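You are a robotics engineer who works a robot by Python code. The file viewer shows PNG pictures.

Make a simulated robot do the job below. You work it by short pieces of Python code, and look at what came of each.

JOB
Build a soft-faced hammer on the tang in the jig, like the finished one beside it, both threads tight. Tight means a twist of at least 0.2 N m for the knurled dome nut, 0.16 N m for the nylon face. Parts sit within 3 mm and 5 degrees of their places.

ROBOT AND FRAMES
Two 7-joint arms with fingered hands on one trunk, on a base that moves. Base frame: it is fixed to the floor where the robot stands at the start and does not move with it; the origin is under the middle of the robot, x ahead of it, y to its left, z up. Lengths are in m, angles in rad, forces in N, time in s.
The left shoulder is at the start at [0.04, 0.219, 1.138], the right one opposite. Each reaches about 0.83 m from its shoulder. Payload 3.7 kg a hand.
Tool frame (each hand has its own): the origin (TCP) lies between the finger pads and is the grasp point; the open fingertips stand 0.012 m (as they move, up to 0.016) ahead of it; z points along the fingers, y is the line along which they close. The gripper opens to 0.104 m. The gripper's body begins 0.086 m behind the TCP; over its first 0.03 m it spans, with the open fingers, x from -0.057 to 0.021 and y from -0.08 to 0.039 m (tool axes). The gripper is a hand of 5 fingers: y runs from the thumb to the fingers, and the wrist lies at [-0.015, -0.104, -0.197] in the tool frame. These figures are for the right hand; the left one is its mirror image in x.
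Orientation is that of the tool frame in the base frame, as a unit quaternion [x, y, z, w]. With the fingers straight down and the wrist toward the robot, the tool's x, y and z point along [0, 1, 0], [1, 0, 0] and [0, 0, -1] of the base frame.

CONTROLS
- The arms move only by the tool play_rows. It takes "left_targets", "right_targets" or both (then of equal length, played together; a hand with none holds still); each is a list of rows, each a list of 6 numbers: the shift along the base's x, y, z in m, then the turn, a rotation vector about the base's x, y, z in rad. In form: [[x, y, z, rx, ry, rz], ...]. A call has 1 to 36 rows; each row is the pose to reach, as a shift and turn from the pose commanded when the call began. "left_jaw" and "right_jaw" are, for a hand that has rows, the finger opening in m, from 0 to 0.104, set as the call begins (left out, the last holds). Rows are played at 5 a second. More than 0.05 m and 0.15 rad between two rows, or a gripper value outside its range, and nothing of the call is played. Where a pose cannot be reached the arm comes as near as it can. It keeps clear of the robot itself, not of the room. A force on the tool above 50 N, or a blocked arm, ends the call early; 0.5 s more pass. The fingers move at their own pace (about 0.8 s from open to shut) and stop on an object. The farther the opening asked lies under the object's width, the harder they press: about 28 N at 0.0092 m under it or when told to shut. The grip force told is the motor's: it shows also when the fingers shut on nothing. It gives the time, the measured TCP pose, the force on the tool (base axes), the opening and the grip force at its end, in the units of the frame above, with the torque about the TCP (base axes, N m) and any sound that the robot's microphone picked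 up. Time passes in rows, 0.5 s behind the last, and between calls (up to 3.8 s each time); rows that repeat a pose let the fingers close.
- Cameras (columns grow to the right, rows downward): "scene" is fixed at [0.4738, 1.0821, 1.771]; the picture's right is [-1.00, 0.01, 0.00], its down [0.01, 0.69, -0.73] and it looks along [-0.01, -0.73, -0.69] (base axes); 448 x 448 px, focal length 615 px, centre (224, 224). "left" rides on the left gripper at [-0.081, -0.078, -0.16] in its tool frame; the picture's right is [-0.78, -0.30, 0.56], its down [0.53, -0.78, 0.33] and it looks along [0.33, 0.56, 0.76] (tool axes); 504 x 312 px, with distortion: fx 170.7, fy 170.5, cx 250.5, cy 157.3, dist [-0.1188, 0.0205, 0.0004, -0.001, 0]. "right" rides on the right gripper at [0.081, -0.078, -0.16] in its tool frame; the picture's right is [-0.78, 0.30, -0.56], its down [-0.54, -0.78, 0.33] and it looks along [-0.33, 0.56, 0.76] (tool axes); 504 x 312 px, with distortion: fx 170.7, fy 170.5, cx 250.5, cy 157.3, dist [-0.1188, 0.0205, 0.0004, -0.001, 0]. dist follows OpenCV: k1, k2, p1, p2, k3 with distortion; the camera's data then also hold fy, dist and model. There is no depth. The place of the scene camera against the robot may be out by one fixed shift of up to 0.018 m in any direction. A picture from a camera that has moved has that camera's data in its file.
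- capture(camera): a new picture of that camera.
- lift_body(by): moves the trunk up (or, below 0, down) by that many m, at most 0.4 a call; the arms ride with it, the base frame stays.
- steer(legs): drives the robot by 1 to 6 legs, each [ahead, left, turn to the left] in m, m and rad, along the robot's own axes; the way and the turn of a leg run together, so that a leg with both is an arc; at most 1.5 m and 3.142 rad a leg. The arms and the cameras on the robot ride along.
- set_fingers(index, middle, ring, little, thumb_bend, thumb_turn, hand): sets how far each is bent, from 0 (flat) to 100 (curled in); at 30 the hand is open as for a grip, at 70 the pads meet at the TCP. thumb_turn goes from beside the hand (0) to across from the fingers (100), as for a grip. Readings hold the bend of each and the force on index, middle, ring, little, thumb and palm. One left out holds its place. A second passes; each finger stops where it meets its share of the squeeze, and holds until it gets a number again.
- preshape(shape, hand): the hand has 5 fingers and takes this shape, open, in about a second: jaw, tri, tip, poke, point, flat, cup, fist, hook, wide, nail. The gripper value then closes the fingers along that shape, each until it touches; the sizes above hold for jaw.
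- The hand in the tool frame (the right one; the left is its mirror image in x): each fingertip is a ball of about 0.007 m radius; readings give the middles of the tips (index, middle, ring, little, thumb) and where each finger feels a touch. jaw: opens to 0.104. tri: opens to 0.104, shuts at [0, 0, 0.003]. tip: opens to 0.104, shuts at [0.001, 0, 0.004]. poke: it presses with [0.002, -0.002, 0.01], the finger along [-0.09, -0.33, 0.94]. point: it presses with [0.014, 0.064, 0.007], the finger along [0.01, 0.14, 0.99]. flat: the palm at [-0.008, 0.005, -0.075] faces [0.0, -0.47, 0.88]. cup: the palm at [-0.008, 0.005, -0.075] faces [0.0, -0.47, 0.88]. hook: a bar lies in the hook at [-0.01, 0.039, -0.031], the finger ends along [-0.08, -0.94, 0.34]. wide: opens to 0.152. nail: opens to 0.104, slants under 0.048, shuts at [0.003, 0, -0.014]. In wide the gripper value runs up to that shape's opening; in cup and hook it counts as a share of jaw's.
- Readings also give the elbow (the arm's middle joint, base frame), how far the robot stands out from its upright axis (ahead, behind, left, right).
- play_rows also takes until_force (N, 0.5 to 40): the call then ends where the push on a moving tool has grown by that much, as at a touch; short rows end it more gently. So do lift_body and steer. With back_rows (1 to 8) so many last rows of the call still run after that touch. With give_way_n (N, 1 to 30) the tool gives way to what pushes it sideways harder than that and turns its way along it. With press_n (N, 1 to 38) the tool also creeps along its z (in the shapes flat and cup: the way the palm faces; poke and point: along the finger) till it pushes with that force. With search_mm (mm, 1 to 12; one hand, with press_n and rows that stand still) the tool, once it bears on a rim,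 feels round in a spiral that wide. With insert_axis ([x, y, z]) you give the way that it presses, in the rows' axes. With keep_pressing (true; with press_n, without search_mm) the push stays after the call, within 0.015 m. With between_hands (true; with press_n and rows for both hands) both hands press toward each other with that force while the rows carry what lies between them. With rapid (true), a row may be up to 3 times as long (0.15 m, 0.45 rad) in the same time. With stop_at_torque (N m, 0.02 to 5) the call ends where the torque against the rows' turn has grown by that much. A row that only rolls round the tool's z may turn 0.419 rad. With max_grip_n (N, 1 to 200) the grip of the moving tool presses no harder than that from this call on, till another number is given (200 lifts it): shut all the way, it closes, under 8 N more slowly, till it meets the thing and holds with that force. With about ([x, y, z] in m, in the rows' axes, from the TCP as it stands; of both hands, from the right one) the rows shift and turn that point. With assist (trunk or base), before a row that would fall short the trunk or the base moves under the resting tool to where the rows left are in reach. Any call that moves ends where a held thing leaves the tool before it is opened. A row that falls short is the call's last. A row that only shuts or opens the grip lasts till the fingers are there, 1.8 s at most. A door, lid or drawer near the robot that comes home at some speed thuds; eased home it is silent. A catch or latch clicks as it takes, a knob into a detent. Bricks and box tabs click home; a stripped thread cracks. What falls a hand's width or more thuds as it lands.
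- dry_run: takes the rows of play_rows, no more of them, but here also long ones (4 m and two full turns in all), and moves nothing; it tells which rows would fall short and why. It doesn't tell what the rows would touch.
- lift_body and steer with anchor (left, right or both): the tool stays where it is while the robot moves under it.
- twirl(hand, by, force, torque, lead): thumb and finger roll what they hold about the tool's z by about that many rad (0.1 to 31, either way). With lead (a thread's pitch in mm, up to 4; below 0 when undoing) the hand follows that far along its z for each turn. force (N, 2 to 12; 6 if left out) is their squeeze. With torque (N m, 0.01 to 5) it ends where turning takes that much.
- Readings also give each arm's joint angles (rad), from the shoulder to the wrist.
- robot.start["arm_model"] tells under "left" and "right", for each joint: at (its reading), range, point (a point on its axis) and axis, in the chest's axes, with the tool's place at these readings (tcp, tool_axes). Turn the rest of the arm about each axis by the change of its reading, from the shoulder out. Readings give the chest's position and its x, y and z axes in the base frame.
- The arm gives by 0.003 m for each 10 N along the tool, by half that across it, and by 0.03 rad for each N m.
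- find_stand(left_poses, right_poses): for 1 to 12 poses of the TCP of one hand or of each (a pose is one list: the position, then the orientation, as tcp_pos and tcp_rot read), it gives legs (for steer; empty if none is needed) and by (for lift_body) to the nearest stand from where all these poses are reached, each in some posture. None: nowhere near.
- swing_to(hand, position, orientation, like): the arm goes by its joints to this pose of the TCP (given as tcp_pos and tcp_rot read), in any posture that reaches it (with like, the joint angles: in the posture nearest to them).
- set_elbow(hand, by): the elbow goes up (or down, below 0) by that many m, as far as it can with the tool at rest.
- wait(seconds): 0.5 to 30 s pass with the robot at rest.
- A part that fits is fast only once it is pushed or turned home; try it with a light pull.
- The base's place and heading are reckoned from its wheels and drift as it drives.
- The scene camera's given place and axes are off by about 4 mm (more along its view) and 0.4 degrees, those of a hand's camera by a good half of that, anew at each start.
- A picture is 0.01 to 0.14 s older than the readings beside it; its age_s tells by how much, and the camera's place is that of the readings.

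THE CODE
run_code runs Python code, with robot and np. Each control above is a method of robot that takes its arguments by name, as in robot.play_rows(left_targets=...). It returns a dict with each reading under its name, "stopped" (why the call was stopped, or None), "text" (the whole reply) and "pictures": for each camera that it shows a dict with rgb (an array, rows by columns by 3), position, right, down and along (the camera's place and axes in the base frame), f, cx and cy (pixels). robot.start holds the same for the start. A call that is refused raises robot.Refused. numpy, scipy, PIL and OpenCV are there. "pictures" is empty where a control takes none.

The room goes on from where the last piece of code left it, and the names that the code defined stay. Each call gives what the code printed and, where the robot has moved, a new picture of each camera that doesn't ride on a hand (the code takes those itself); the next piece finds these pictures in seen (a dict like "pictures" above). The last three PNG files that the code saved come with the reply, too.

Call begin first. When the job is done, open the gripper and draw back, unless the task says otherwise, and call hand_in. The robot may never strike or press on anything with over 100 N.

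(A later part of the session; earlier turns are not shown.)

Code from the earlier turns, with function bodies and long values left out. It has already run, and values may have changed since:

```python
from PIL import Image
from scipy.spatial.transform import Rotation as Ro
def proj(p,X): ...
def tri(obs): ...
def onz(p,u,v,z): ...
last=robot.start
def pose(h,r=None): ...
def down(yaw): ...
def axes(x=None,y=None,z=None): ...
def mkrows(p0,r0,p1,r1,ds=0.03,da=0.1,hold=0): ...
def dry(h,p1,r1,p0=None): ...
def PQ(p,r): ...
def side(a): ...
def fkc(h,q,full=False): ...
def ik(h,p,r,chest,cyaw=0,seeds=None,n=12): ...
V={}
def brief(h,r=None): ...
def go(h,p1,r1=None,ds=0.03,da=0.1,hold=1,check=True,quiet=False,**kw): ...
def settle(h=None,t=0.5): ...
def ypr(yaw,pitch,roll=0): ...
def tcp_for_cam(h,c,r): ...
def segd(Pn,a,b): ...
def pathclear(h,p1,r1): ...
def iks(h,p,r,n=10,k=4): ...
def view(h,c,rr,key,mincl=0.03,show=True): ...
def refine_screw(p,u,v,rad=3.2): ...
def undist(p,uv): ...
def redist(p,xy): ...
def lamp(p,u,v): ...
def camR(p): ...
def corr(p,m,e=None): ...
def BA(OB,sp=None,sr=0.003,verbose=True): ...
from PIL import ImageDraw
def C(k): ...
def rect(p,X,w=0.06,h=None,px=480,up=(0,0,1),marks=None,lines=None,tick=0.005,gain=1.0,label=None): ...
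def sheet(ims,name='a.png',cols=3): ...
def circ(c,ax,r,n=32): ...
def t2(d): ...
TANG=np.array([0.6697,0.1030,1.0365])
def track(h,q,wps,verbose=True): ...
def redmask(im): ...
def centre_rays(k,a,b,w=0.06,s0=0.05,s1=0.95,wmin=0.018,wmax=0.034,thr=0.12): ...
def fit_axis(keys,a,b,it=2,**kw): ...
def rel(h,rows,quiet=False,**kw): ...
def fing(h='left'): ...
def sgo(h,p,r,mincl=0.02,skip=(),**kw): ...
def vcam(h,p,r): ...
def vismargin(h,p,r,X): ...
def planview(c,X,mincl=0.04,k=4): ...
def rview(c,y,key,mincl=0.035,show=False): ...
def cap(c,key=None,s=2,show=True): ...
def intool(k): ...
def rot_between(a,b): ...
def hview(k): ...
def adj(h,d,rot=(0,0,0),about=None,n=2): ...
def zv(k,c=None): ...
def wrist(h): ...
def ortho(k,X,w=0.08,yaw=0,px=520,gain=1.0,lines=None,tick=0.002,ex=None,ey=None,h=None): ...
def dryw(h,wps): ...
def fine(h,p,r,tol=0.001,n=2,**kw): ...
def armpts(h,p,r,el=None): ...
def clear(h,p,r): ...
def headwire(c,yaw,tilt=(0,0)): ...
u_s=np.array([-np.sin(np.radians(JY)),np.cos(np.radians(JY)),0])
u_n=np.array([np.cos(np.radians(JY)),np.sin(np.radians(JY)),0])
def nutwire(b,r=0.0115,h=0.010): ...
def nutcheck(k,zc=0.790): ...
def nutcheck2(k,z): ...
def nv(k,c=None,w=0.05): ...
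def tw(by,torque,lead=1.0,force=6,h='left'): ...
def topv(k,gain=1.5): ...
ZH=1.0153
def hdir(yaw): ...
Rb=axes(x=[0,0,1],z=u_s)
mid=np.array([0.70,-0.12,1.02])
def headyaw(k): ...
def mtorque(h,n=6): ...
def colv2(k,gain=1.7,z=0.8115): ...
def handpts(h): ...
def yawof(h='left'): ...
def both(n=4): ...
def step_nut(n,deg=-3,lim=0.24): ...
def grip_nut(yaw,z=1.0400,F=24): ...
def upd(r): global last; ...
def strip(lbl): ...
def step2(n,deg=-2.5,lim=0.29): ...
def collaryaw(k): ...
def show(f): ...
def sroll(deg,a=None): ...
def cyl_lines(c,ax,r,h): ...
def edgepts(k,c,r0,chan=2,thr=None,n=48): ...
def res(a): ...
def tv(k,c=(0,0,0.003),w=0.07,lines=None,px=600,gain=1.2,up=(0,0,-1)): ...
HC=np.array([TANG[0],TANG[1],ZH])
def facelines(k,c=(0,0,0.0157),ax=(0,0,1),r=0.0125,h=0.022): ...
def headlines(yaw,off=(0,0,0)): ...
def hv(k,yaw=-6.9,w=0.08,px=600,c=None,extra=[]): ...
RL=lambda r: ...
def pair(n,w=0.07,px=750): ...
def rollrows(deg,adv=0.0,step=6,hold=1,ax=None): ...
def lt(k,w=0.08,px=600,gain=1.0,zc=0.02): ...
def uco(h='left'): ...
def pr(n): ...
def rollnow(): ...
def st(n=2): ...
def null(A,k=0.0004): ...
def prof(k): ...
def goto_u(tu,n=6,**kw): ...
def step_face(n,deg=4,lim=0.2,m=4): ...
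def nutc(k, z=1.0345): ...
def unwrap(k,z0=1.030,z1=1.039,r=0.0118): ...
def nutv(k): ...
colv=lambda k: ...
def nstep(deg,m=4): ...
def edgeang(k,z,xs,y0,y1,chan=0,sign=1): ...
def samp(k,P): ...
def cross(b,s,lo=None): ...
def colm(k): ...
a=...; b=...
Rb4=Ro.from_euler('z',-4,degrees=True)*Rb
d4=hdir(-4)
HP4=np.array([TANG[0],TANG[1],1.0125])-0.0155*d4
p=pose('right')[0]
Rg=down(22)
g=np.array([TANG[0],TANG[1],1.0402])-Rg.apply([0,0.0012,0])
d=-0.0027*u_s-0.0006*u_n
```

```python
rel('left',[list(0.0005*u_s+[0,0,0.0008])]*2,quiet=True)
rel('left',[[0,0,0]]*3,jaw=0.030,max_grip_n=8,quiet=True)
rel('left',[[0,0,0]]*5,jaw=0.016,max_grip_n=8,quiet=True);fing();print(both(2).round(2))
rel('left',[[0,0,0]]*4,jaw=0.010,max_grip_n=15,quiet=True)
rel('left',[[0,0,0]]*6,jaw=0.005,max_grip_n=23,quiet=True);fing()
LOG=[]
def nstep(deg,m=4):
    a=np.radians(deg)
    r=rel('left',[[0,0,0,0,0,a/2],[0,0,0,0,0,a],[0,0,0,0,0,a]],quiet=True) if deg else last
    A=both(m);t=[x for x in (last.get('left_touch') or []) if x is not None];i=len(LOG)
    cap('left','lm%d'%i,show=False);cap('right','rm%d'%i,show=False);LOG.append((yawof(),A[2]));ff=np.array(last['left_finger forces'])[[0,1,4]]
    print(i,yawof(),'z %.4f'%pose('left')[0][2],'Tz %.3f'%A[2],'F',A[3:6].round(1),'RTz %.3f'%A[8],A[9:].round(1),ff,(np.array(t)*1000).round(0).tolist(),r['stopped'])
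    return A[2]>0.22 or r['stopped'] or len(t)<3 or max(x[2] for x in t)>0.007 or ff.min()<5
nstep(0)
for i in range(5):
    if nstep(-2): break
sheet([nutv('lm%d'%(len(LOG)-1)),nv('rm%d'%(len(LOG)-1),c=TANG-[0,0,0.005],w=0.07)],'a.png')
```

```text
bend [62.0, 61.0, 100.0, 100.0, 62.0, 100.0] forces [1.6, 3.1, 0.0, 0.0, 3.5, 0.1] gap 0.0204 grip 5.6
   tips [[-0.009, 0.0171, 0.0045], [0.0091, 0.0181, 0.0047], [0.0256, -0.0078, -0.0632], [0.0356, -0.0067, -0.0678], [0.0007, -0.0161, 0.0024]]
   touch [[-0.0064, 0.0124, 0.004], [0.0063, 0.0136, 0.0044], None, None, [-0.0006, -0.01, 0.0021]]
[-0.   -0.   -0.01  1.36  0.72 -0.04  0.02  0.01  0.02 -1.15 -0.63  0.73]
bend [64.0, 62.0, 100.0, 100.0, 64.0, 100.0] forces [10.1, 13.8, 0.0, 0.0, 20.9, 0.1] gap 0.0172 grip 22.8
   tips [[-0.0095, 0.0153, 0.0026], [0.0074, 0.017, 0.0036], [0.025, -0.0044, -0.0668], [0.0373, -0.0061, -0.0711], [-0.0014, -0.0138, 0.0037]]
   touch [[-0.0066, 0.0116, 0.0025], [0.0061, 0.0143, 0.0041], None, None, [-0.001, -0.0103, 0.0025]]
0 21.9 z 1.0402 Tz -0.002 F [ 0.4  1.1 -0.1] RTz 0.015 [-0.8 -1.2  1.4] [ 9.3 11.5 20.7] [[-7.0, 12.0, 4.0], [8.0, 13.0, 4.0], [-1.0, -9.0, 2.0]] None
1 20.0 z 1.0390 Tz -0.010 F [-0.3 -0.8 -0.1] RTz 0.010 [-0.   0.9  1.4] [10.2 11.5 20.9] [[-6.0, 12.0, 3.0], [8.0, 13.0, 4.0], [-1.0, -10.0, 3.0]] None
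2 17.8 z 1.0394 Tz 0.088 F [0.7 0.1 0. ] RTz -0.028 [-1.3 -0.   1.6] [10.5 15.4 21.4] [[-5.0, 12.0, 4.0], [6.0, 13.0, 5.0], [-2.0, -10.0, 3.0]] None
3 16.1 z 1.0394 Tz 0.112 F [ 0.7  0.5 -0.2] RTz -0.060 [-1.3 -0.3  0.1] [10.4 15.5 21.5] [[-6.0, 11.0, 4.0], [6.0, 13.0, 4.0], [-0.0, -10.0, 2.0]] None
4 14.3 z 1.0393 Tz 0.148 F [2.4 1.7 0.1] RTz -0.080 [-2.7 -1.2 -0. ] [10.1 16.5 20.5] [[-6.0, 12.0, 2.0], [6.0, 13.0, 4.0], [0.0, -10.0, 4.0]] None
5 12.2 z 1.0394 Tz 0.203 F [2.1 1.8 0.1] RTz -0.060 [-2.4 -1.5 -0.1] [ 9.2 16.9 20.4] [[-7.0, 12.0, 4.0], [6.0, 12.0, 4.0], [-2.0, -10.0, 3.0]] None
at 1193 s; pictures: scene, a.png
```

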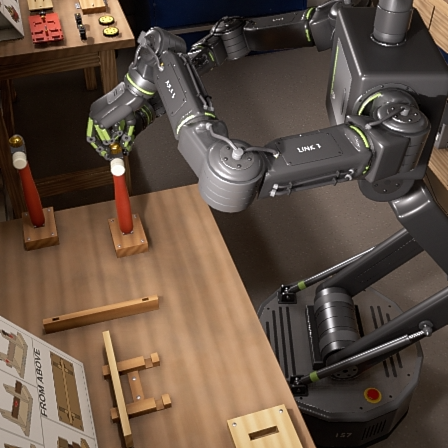

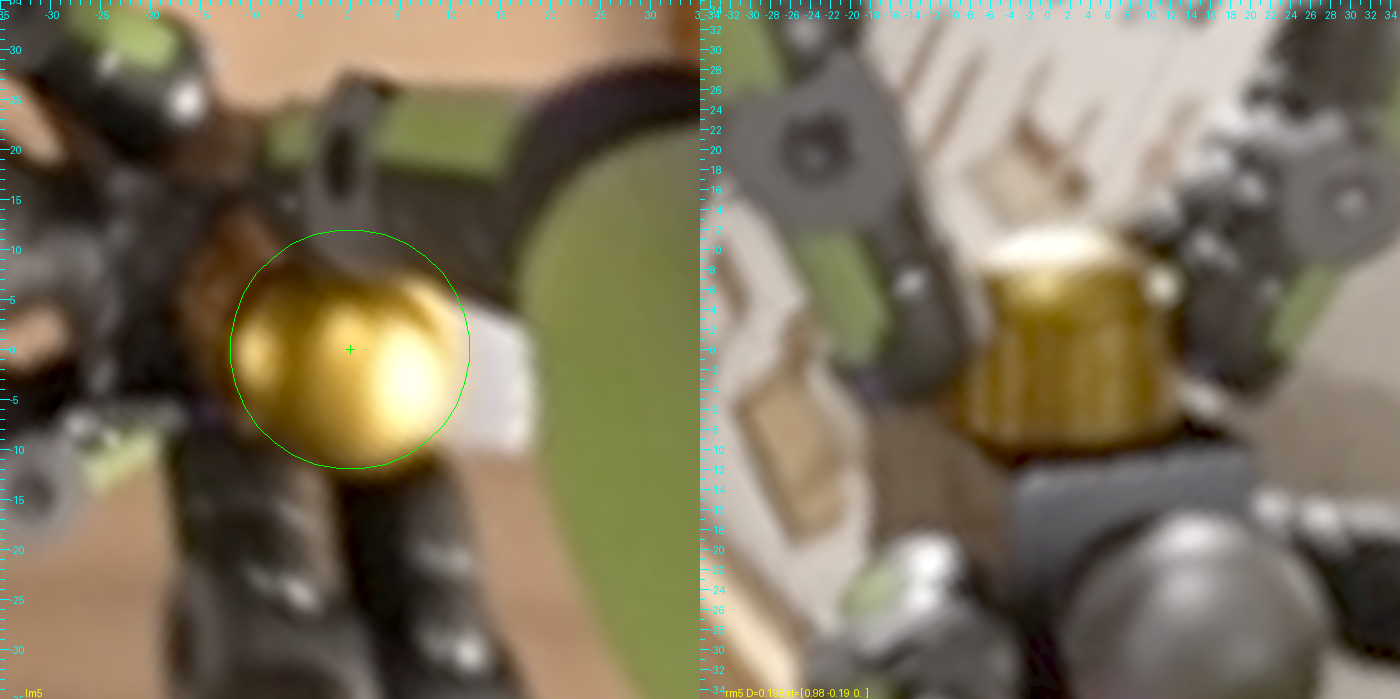

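```python
for i in range(3):
    s=nstep(-1.5,m=6)
    if LOG[-1][1]>0.235 or min(np.array(last['left_finger forces'])[[0,1]])<5 or last.get('left_touch') is None: break
print(both(8).round(3))
```

```text
6 11.0 z 1.0395 Tz 0.215 F [0.6 2.  0. ] RTz -0.087 [-1.3 -1.8  0.7] [ 8.6 17.8 21. ] [[-7.0, 12.0, 4.0], [6.0, 12.0, 4.0], [-0.0, -10.0, 3.0]] None
7 9.3 z 1.0395 Tz 0.218 F [1.1 1.7 0.1] RTz -0.077 [-1.9 -1.5  1. ] [ 7.8 18.  21.4] [[-6.0, 12.0, 4.0], [6.0, 13.0, 5.0], [-0.0, -10.0, 4.0]] None
8 7.2 z 1.0409 Tz 0.100 F [ 1.  -2.4 -0. ] RTz -0.080 [-1.5  2.4  1.1] [ 6.2 14.2 20.1] [[-5.0, 10.0, 4.0], [9.0, 13.0, 4.0], [1.0, -10.0, 3.0]] None
[-0.011  0.014  0.064  0.886 -2.2   -0.001  0.009  0.039 -0.086 -1.139  2.27   1.425]
at 1209 s; pictures: scene
```

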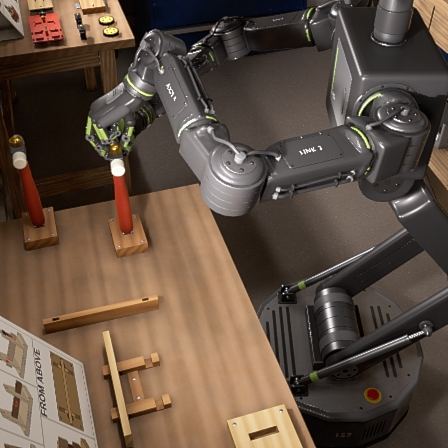

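```python
print([k for k in last if 'sound' in k or 'hear' in k or 'mic' in k]);fing()
sheet([nv(k,c=TANG-[0,0,0.003],w=0.05).resize((450,450)) for k in ('rm0','rm5','rm7','rm8')]+[nutv(k).resize((450,450)) for k in ('lm0','lm5','lm7','lm8')],'a.png',4)
```

```text
[]
bend [66.0, 62.0, 100.0, 100.0, 65.0, 100.0] forces [6.6, 16.4, 0.0, 0.0, 21.0, 0.0] gap 0.0156 grip 22.9
   tips [[-0.0091, 0.0125, 0.0028], [0.008, 0.0172, 0.0039], [0.025, -0.0044, -0.0668], [0.0373, -0.0061, -0.0711], [-0.0004, -0.0153, 0.003]]
   touch [[-0.0059, 0.0097, 0.0034], [0.0069, 0.013, 0.0035], None, None, [-0.0003, -0.0094, 0.003]]
at 1209 s; pictures: a.png
```

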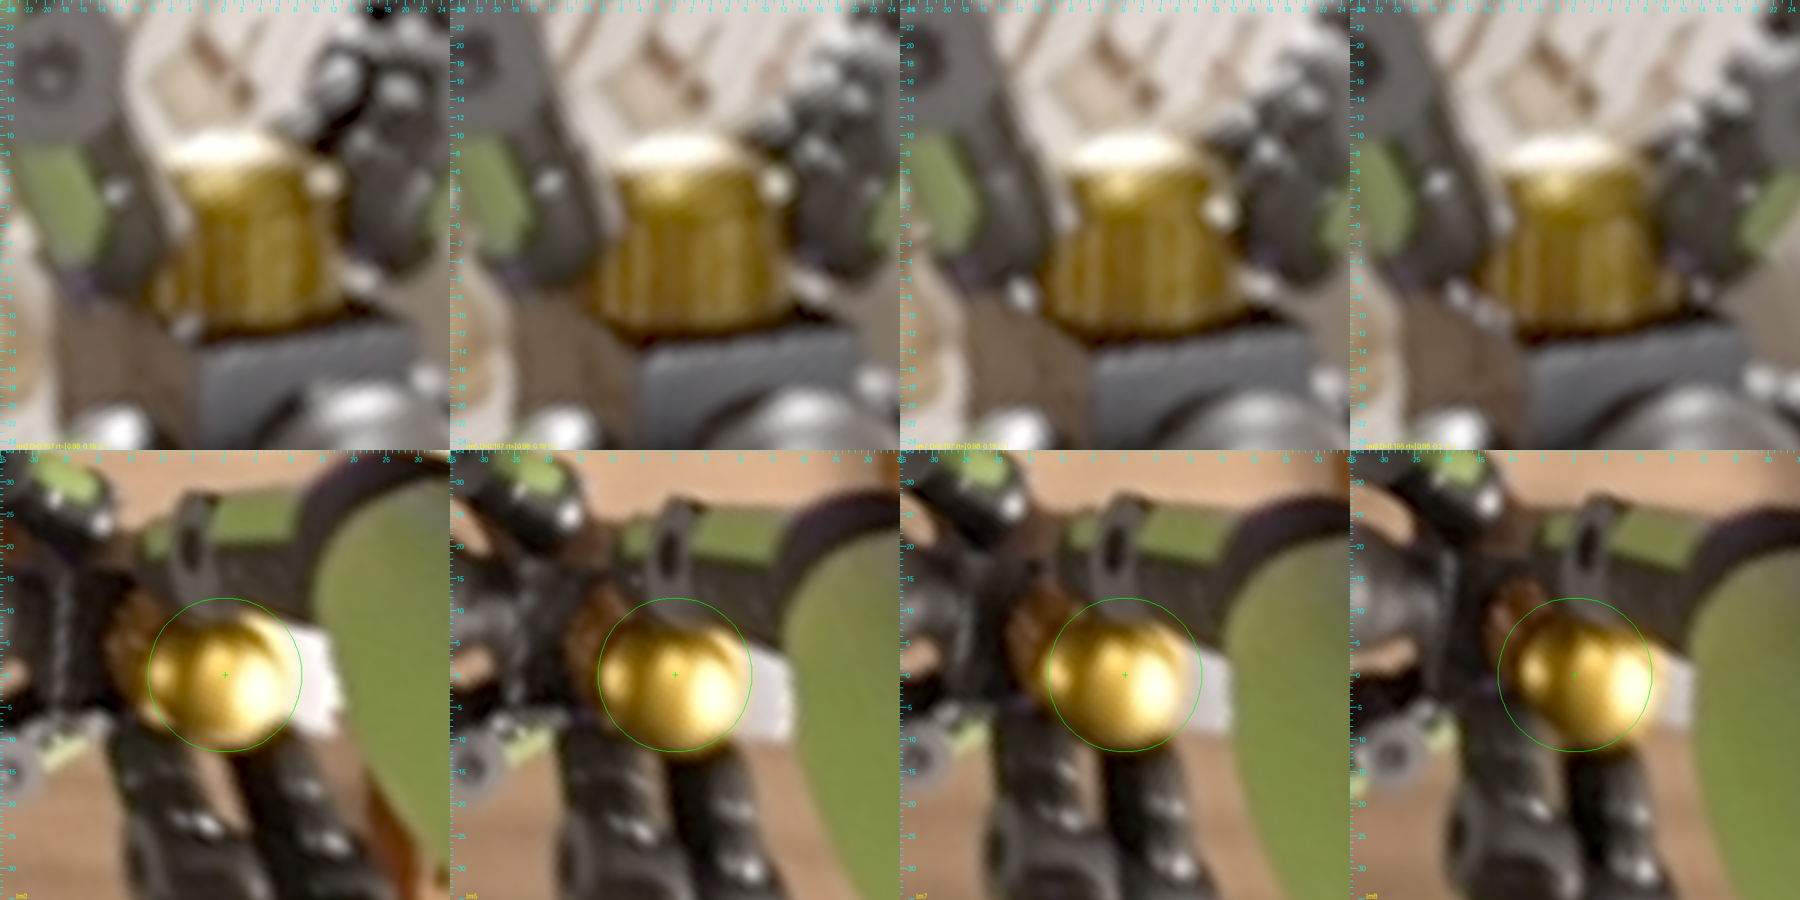

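```python
rel('left',[[0,0,0]]*4,jaw=0.04,quiet=True);fing()
rel('left',[[0,0,0.007*i] for i in range(1,7)],until_force=3)
sgo('left',[0.665,0.17,1.078],down(0),mincl=0.012)
settle();cap('left','lq11',show=False);print(headyaw('lq11'),both(2).round(2))
rel('right',[[0,0,0]]*4,jaw=0.044,quiet=True);fing('right')
rel('right',[list(-0.01*i*d4) for i in range(1,13)])
settle();cap('left','lq12',show=False);print(headyaw('lq12'))
sgo('right',mid,ypr(50,75))
rview([0.52,0.04,1.015],(15,65,0),'rq9',mincl=0.025)
ims=[]
for k in ('rq2','rq3','rq8','rq9'):
    th,im=unwrap(k)
    im=Image.fromarray((255*(im/255.)**0.6).astype(np.uint8)).resize((1360,140));d=ImageDraw.Draw(im)
    for t in range(120,290,10): d.line([((t-120)*8,0),((t-120)*8,8)],fill=(0,255,255));d.text(((t-120)*8,8),str(t),fill=(0,255,255))
    d.text((5,120),k,fill=(255,255,0));ims.append(im)
sheet(ims,'a.png',1);sheet([topv('lq12',1.3),nv('rq9',c=HC+0.005*u_s+[0,0,0.005],w=0.11)],'b.png')
```

```text
bend [54.0, 55.0, 95.0, 96.0, 55.0, 100.0] forces [0.0, 0.1, 0.1, 0.0, 0.1, 0.0] gap 0.0404 grip 0.1
   tips [[-0.0092, 0.0278, 0.0041], [0.0094, 0.0285, 0.0042], [0.0248, -0.0067, -0.0558], [0.0367, -0.0083, -0.0619], [-0.001, -0.0281, 0.0029]]
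   touch None
left t=1212.9 stop: None p [0.6699 0.1005 1.0838] F [-0.6, 0.5, 0.4] T [-0.02, 0.02, -0.03] gap 0.0404 grip 0.1 q [ 1.72  0.5  -1.32  1.66  1.11 -1.67  1.2 ]
{'tang': 0.025, 'ref': 0.154, 'refhead': 0.148, 'jig': 0.254, 'head': 0.037, 'board': 0.261, 'bar': 0.289, 'jig2': 0.296, 'table': 0.287, 'other': 0.051}
left t=1214.0 stop: None p [0.6649 0.1731 1.0771] F [-0.7, 0.3, 0.3] T [0.01, -0.02, 0.04] gap 0.0404 grip 0.0 q [ 1.69  0.74 -1.29  1.75  1.18 -1.55  0.97]
    err mm [-0.1  3.1 -0.9] deg [-0.16  0.    0.  ]
(-3.86, 11.99, 0.15) [-0.02  0.02 -0.    0.03  0.1  -0.19  0.    0.04  0.01 -0.57  0.34  1.45]
bend [53.0, 93.0, 95.0, 96.0, 54.0, 100.0] forces [0.1, 0.1, 0.0, 0.0, 0.0, 0.0] gap 0.0441 grip 0.1
   tips [[-0.0003, 0.0284, 0.0041], [-0.009, -0.0044, -0.0459], [-0.0258, -0.0067, -0.0553], [-0.0357, -0.0079, -0.0621], [-0.0016, -0.0298, 0.0026]]
   touch None
right t=1220.8 stop: None p [ 0.7011 -0.0291  1.0116] F [-0.9, 0.0, 0.4] T [-0.01, -0.02, -0.01] gap 0.0441 grip 0.0 q [ 1.24  0.69 -1.5   1.34  0.14  0.52  2.73]
(-3.74, 13.06, 0.15)
{'tang': 0.113, 'ref': 0.153, 'refhead': 0.139, 'jig': 0.187, 'head': 0.076, 'board': 0.454, 'bar': 0.385, 'jig2': 0.213, 'table': 0.136, 'other': 0.192}
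right t=1225.1 stop: None p [ 0.6972 -0.1207  1.021 ] F [-0.9, 0.6, -0.5] T [0.02, 0.01, 0.0] gap 0.0441 grip 0.0 q [ 0.51  0.67 -0.52  1.62 -0.26  0.46  1.2 ]
    err mm [-2.8 -0.7  1. ] deg [ 0.3  -0.21 -0.05]
{'tang': 0.077, 'ref': 0.136, 'refhead': 0.134, 'jig': 0.183, 'head': 0.041, 'board': 0.421, 'bar': 0.297, 'jig2': 0.232, 'table': 0.138, 'other': 0.147}
rq2 [ 0.2 -0.4 -2. ] 12.2 203.9
rq3 [ 0.3 -0.6 -2. ] 12.5 203.5
rq8 [ 0.5 -1.1 -2. ] 12.2 203.7
rq9 [ 0.1 -0.2 -2. ] 12.3 204.0
at 1228 s; pictures: scene, a.png, b.png
```

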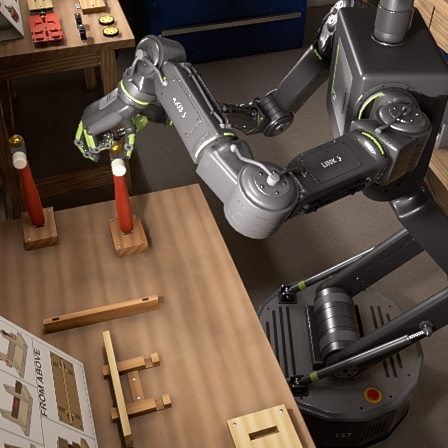

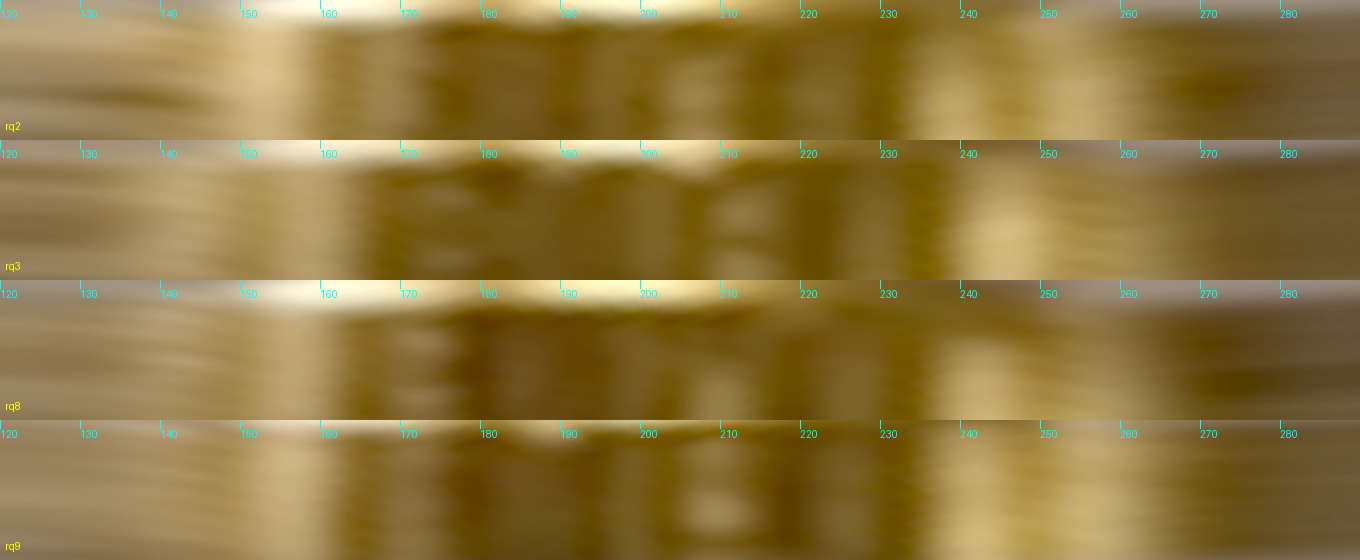

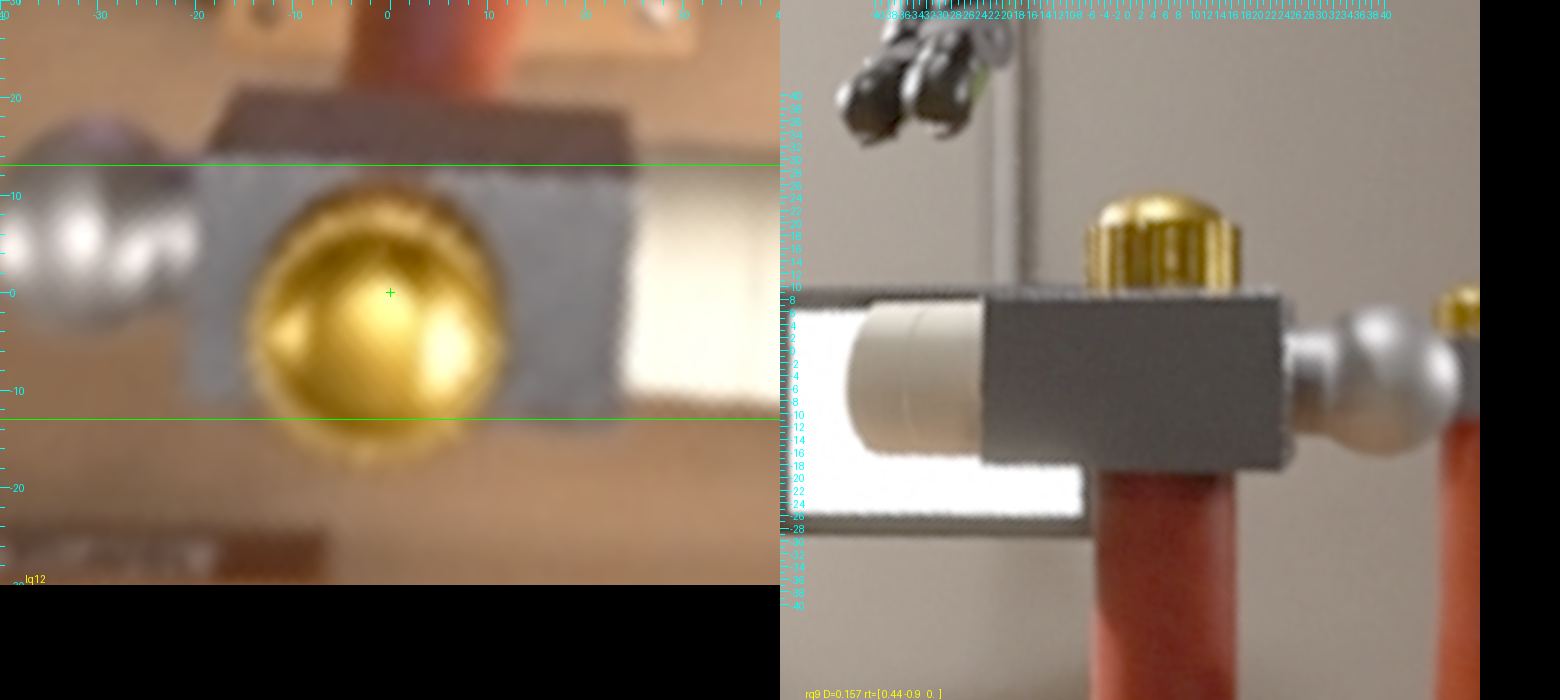

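```python
SC=np.array([0.868,0.080,ZH])
def sideo(k,c,d): return ortho(k,c+0.003*d,0.11,ex=-d,ey=[0,0,1],px=800,gain=1.6,h=0.07)
best=[]
for k in V:
    if k[0] not in 'lr': continue
    p=C(k);v=SC-p['position'];D=np.linalg.norm(v)
    if (v@p['along'])/D<0.6: continue
    u=proj(p,SC)[0]
    if not(20<u[0]<480 and 20<u[1]<290): continue
    best.append((round(float(D),2),round(float(abs(v@u_n)/D),2),k))
best=[b for b in sorted(best) if b[1]>0.9];print(best[:14])
sheet([sideo('rq9',HC,hdir(-3.7))]+[sideo(b[2],SC,u_s) for b in best[:3]],'a.png',2)
```

```text
[(0.28, 0.99, 'r59'), (0.28, 0.99, 'r62'), (0.28, 0.99, 'rs'), (0.29, 0.91, 'r24'), (0.29, 0.91, 'r25'), (0.29, 0.91, 'r26'), (0.29, 0.91, 'r27'), (0.29, 0.91, 'rh3'), (0.29, 0.92, 'rh20'), (0.29, 0.92, 'rh21'), (0.29, 0.92, 'rm0'), (0.29, 0.92, 'rm1'), (0.29, 0.92, 'rm2'), (0.29, 0.92, 'rm3')]
at 1228 s; pictures: a.png
```

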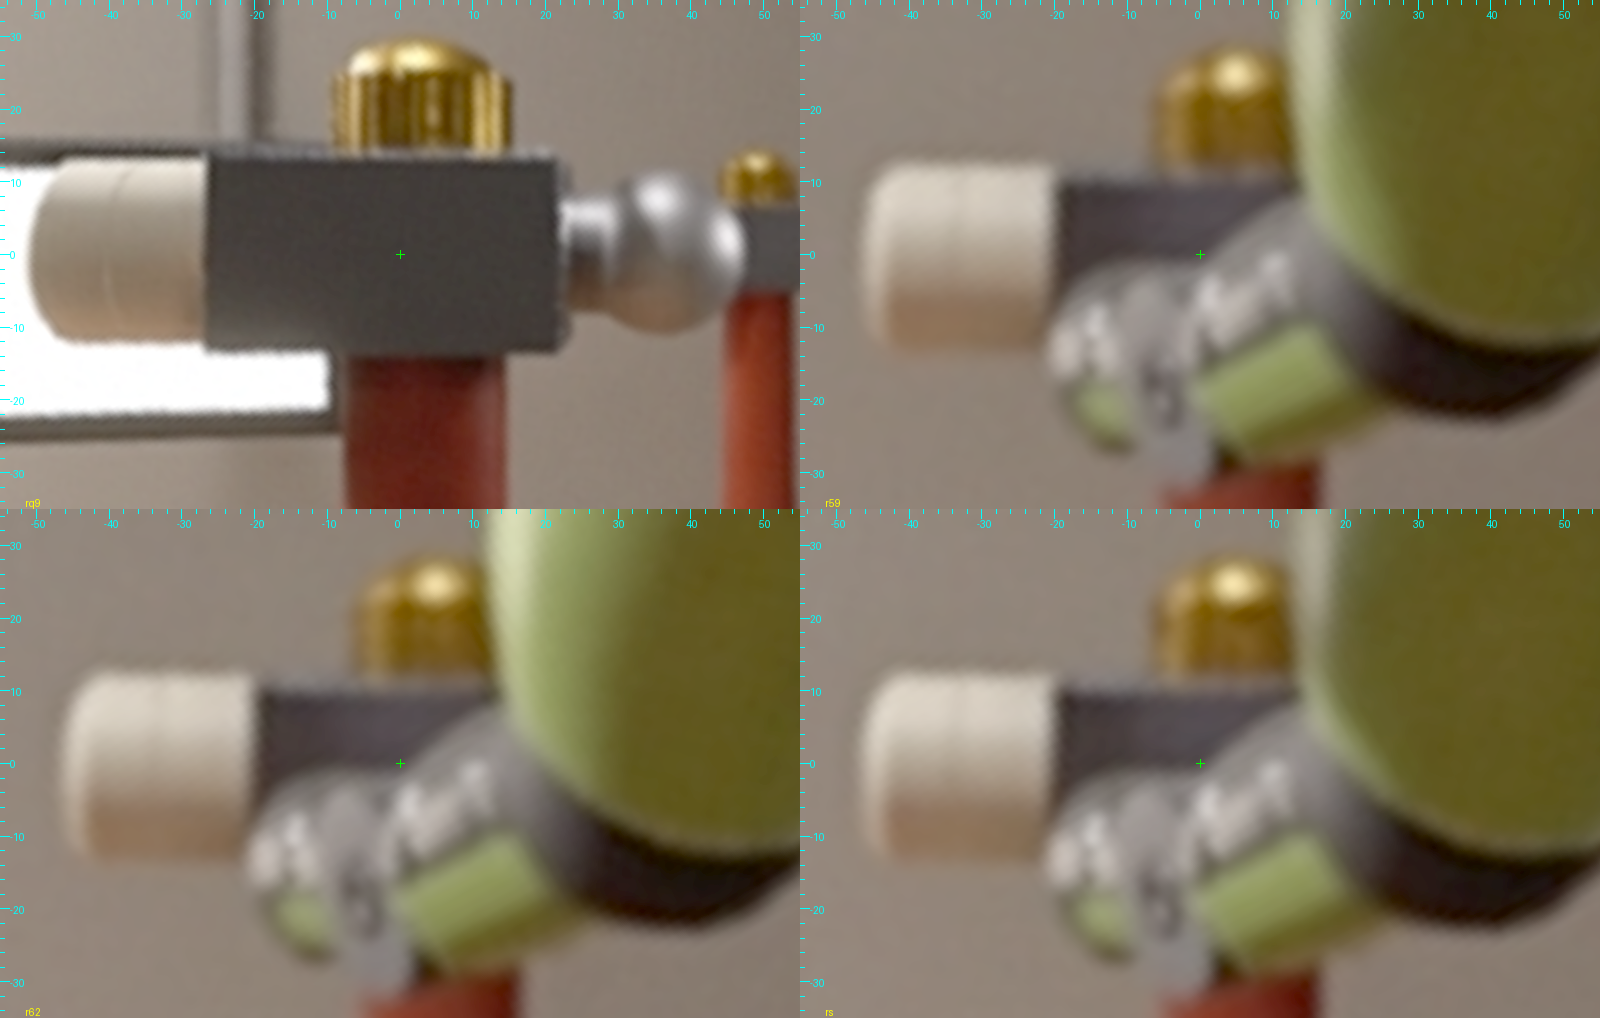

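```python
dF=hdir(-3.7);nF=np.cross(dF,[0,0,1])
c=HC+0.0255*dF-0.145*nF;print(c)
rview(c,(0,65,0),'rq10',mincl=0.025)
ortho('rq10',HC+0.008*dF+[0,0,0.003],0.11,ex=-dF,ey=[0,0,1],px=1200,gain=1.6,h=0.07).save('a.png')
```

```text
[0.5227 0.0955 1.0153]
{'tang': 0.063, 'ref': 0.135, 'refhead': 0.133, 'jig': 0.179, 'head': 0.029, 'board': 0.393, 'bar': 0.257, 'jig2': 0.231, 'table': 0.172, 'other': 0.111}
at 1230 s; pictures: scene, a.png
```

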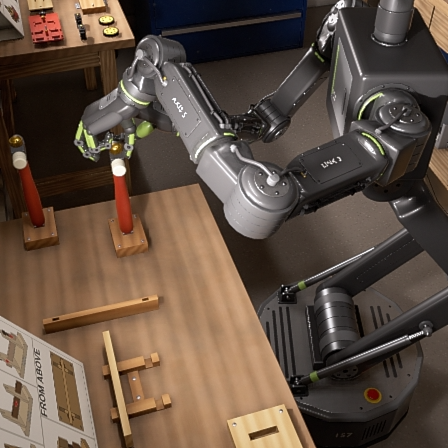

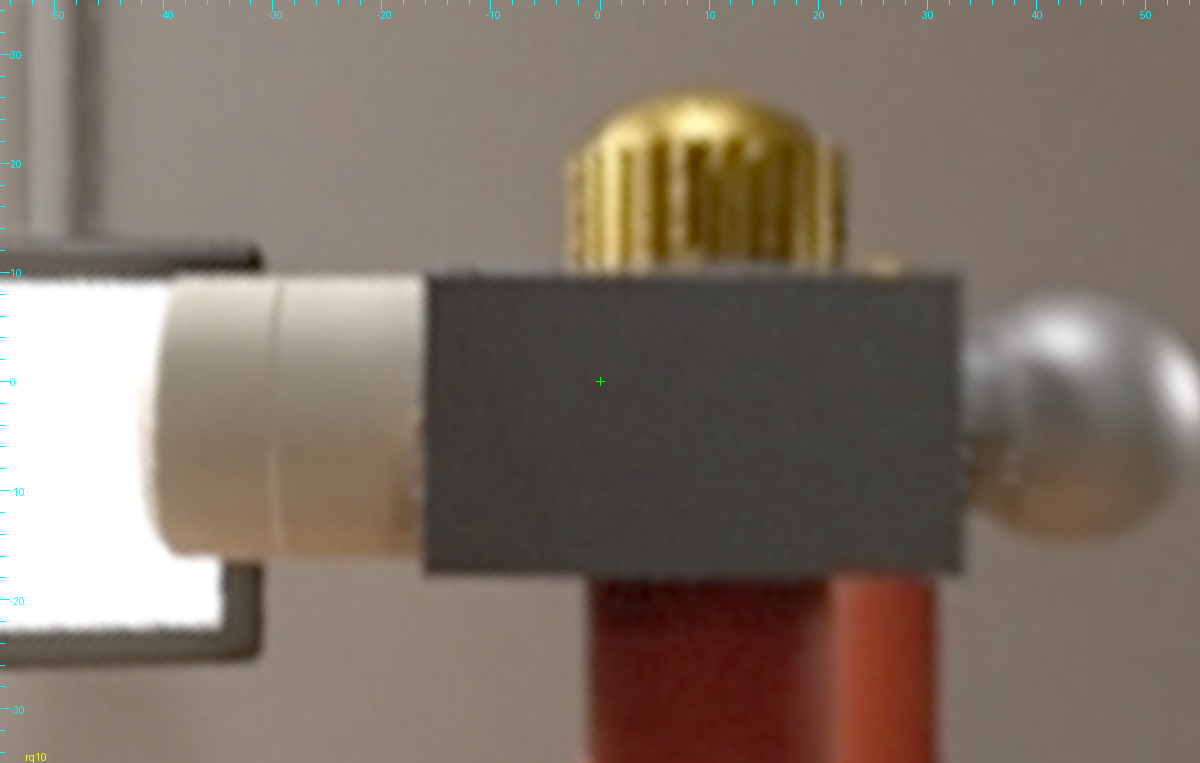

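```python
sgo('right',[0.68,-0.12,1.02],ypr(15,65),mincl=0.02)
sgo('right',[0.55,-0.22,1.02],ypr(15,50),jaw=0.08)
sgo('left',[0.62,0.22,1.10],down(-10),mincl=0.012)
sgo('left',[0.52,0.30,1.08],down(-30),jaw=0.08)
settle(t=3);cap('scene','s_end',show=False);fing();fing('right')
a=robot.start['pictures']['scene']['rgb'];b=V['s_end']['rgb']
Image.fromarray(np.hstack([a,b]).astype(np.uint8)).resize((1792,896),Image.BICUBIC).save('a.png')
```

```text
{'tang': 0.073, 'ref': 0.15, 'refhead': 0.148, 'jig': 0.184, 'head': 0.038, 'board': 0.405, 'bar': 0.268, 'jig2': 0.242, 'table': 0.174, 'other': 0.12}
right t=1231.4 stop: None p [ 0.6761 -0.1224  1.0191] F [-0.3, -0.7, -0.1] T [0.02, -0.01, 0.01] gap 0.0441 grip 0.1 q [ 0.43  0.66 -0.65  2.13 -0.56 -0.65  1.21]
    err mm [-3.9 -2.4 -0.9] deg [-0.05  0.45 -0.35]
{'tang': 0.203, 'ref': 0.254, 'refhead': 0.238, 'jig': 0.253, 'head': 0.168, 'board': 0.562, 'bar': 0.419, 'jig2': 0.307, 'table': 0.178, 'other': 0.232}
DRY: right hand would fall short: row 6, 7 (row 6: joint 4 at its end (1 is at the shoulder); short by 0.021 m and 0.035 rad; the last pose is in reach with the trunk moved by 0.05 m; with assist the robot looks for a place from which the rows are in reach)
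right fingertips at the last pose, as now bent (base frame): [[0.574, -0.213, 1.039], [0.518, -0.237, 1.046], [0.514, -0.255, 1.049], [0.511, -0.267, 1.052], [0.537, -0.224, 0.994]]
Traceback (most recent call last):
  File "code194", line 2, in <module>
    sgo('right',[0.55,-0.22,1.02],ypr(15,50),jaw=0.08)
    ~~~^^^^^^^^^^^^^^^^^^^^^^^^^^^^^^^^^^^^^^^^^^^^^^^
  File "code37", line 9, in sgo
    return go(h,p,r,**kw)
  File "code7", line 10, in go
    print('DRY:',t); raise Exception('dry')
                     ^^^^^^^^^^^^^^^^^^^^^^
Exception: dry
at 1231 s; pictures: scene
```

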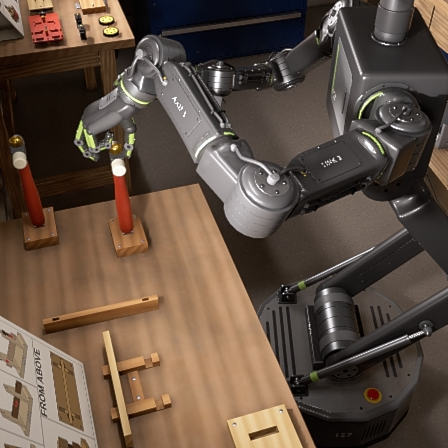

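```python
sgo('right',[0.62,-0.20,1.00],ypr(15,55),jaw=0.08)
sgo('left',[0.62,0.22,1.10],down(-10),mincl=0.012)
sgo('left',[0.54,0.30,1.08],down(-30),jaw=0.08)
settle(t=3);cap('scene','s_end',show=False);fing();fing('right')
a=robot.start['pictures']['scene']['rgb'];b=V['s_end']['rgb']
Image.fromarray(np.hstack([a,b]).astype(np.uint8)).resize((1600,800),Image.BICUBIC).save('a.png')
```

```text
{'tang': 0.205, 'ref': 0.254, 'refhead': 0.237, 'jig': 0.253, 'head': 0.169, 'board': 0.562, 'bar': 0.419, 'jig2': 0.305, 'table': 0.177, 'other': 0.234}
right t=1233.2 stop: None p [ 0.6221 -0.1992  0.9991] F [-0.8, 1.5, -0.7] T [0.02, 0.0, 0.01] gap 0.079 grip 0.1 q [ 0.24  1.03 -0.5   2.32 -0.33 -0.65  1.29]
    err mm [ 2.1  0.8 -0.9] deg [ 0.08 -0.24  0.05]
{'tang': 0.06, 'ref': 0.182, 'refhead': 0.162, 'jig': 0.258, 'head': 0.048, 'board': 0.256, 'bar': 0.286, 'jig2': 0.304, 'table': 0.289, 'other': 0.302}
left t=1234.2 stop: None p [0.618  0.2203 1.1016] F [-0.3, 0.6, 0.1] T [0.0, 0.0, 0.01] gap 0.0404 grip 0.1 q [ 1.7   0.94 -1.2   1.88  1.34 -1.53  0.74]
    err mm [-2.   0.3  1.6] deg [-0.19 -0.31  0.02]
{'tang': 0.115, 'ref': 0.249, 'refhead': 0.227, 'jig': 0.287, 'head': 0.092, 'board': 0.255, 'bar': 0.258, 'jig2': 0.357, 'table': 0.289, 'other': 0.343}
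left t=1235.6 stop: None p [0.5397 0.299  1.0784] F [-0.2, -1.5, -0.6] T [0.01, 0.03, 0.01] gap 0.0799 grip 0.2 q [ 1.57  1.34 -1.08  2.02  1.67 -1.38  0.19]
    err mm [-0.3 -1.  -1.6] deg [ 0.18  0.37 -0.25]
bend [39.0, 39.0, 95.0, 96.0, 39.0, 99.0] forces [0.0, 0.0, 0.0, 0.0, 0.0, 0.0] gap 0.0799 grip 0.1
   tips [[-0.0101, 0.0469, 0.0042], [0.009, 0.0472, 0.0037], [0.0248, -0.0067, -0.0558], [0.0367, -0.0083, -0.0619], [0.0004, -0.0482, 0.0028]]
   touch None
bend [39.0, 93.0, 95.0, 96.0, 39.0, 99.0] forces [0.0, 0.1, 0.0, 0.0, 0.0, 0.0] gap 0.079 grip 0.0
   tips [[0.0007, 0.047, 0.0035], [-0.009, -0.0044, -0.0459], [-0.0258, -0.0067, -0.0553], [-0.0357, -0.0079, -0.0621], [-0.0014, -0.0478, 0.0028]]
   touch None
at 1239 s; pictures: scene, a.png
```

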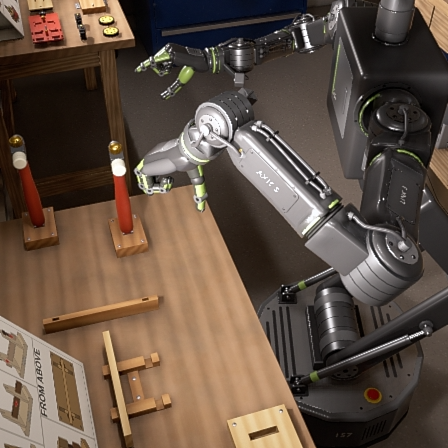

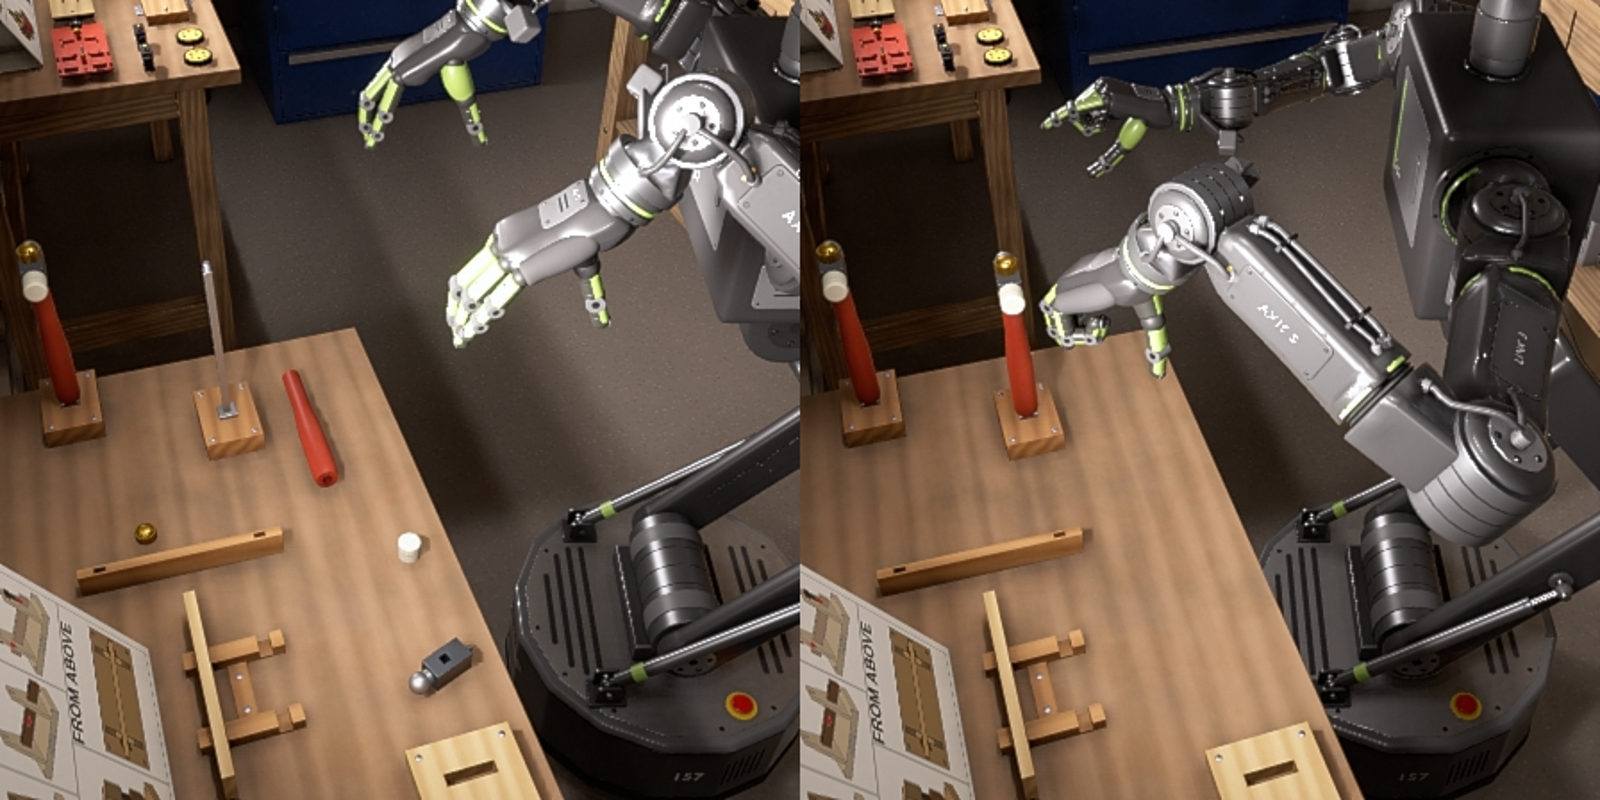

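Request:
hand_in()

```text
Handed in.
```

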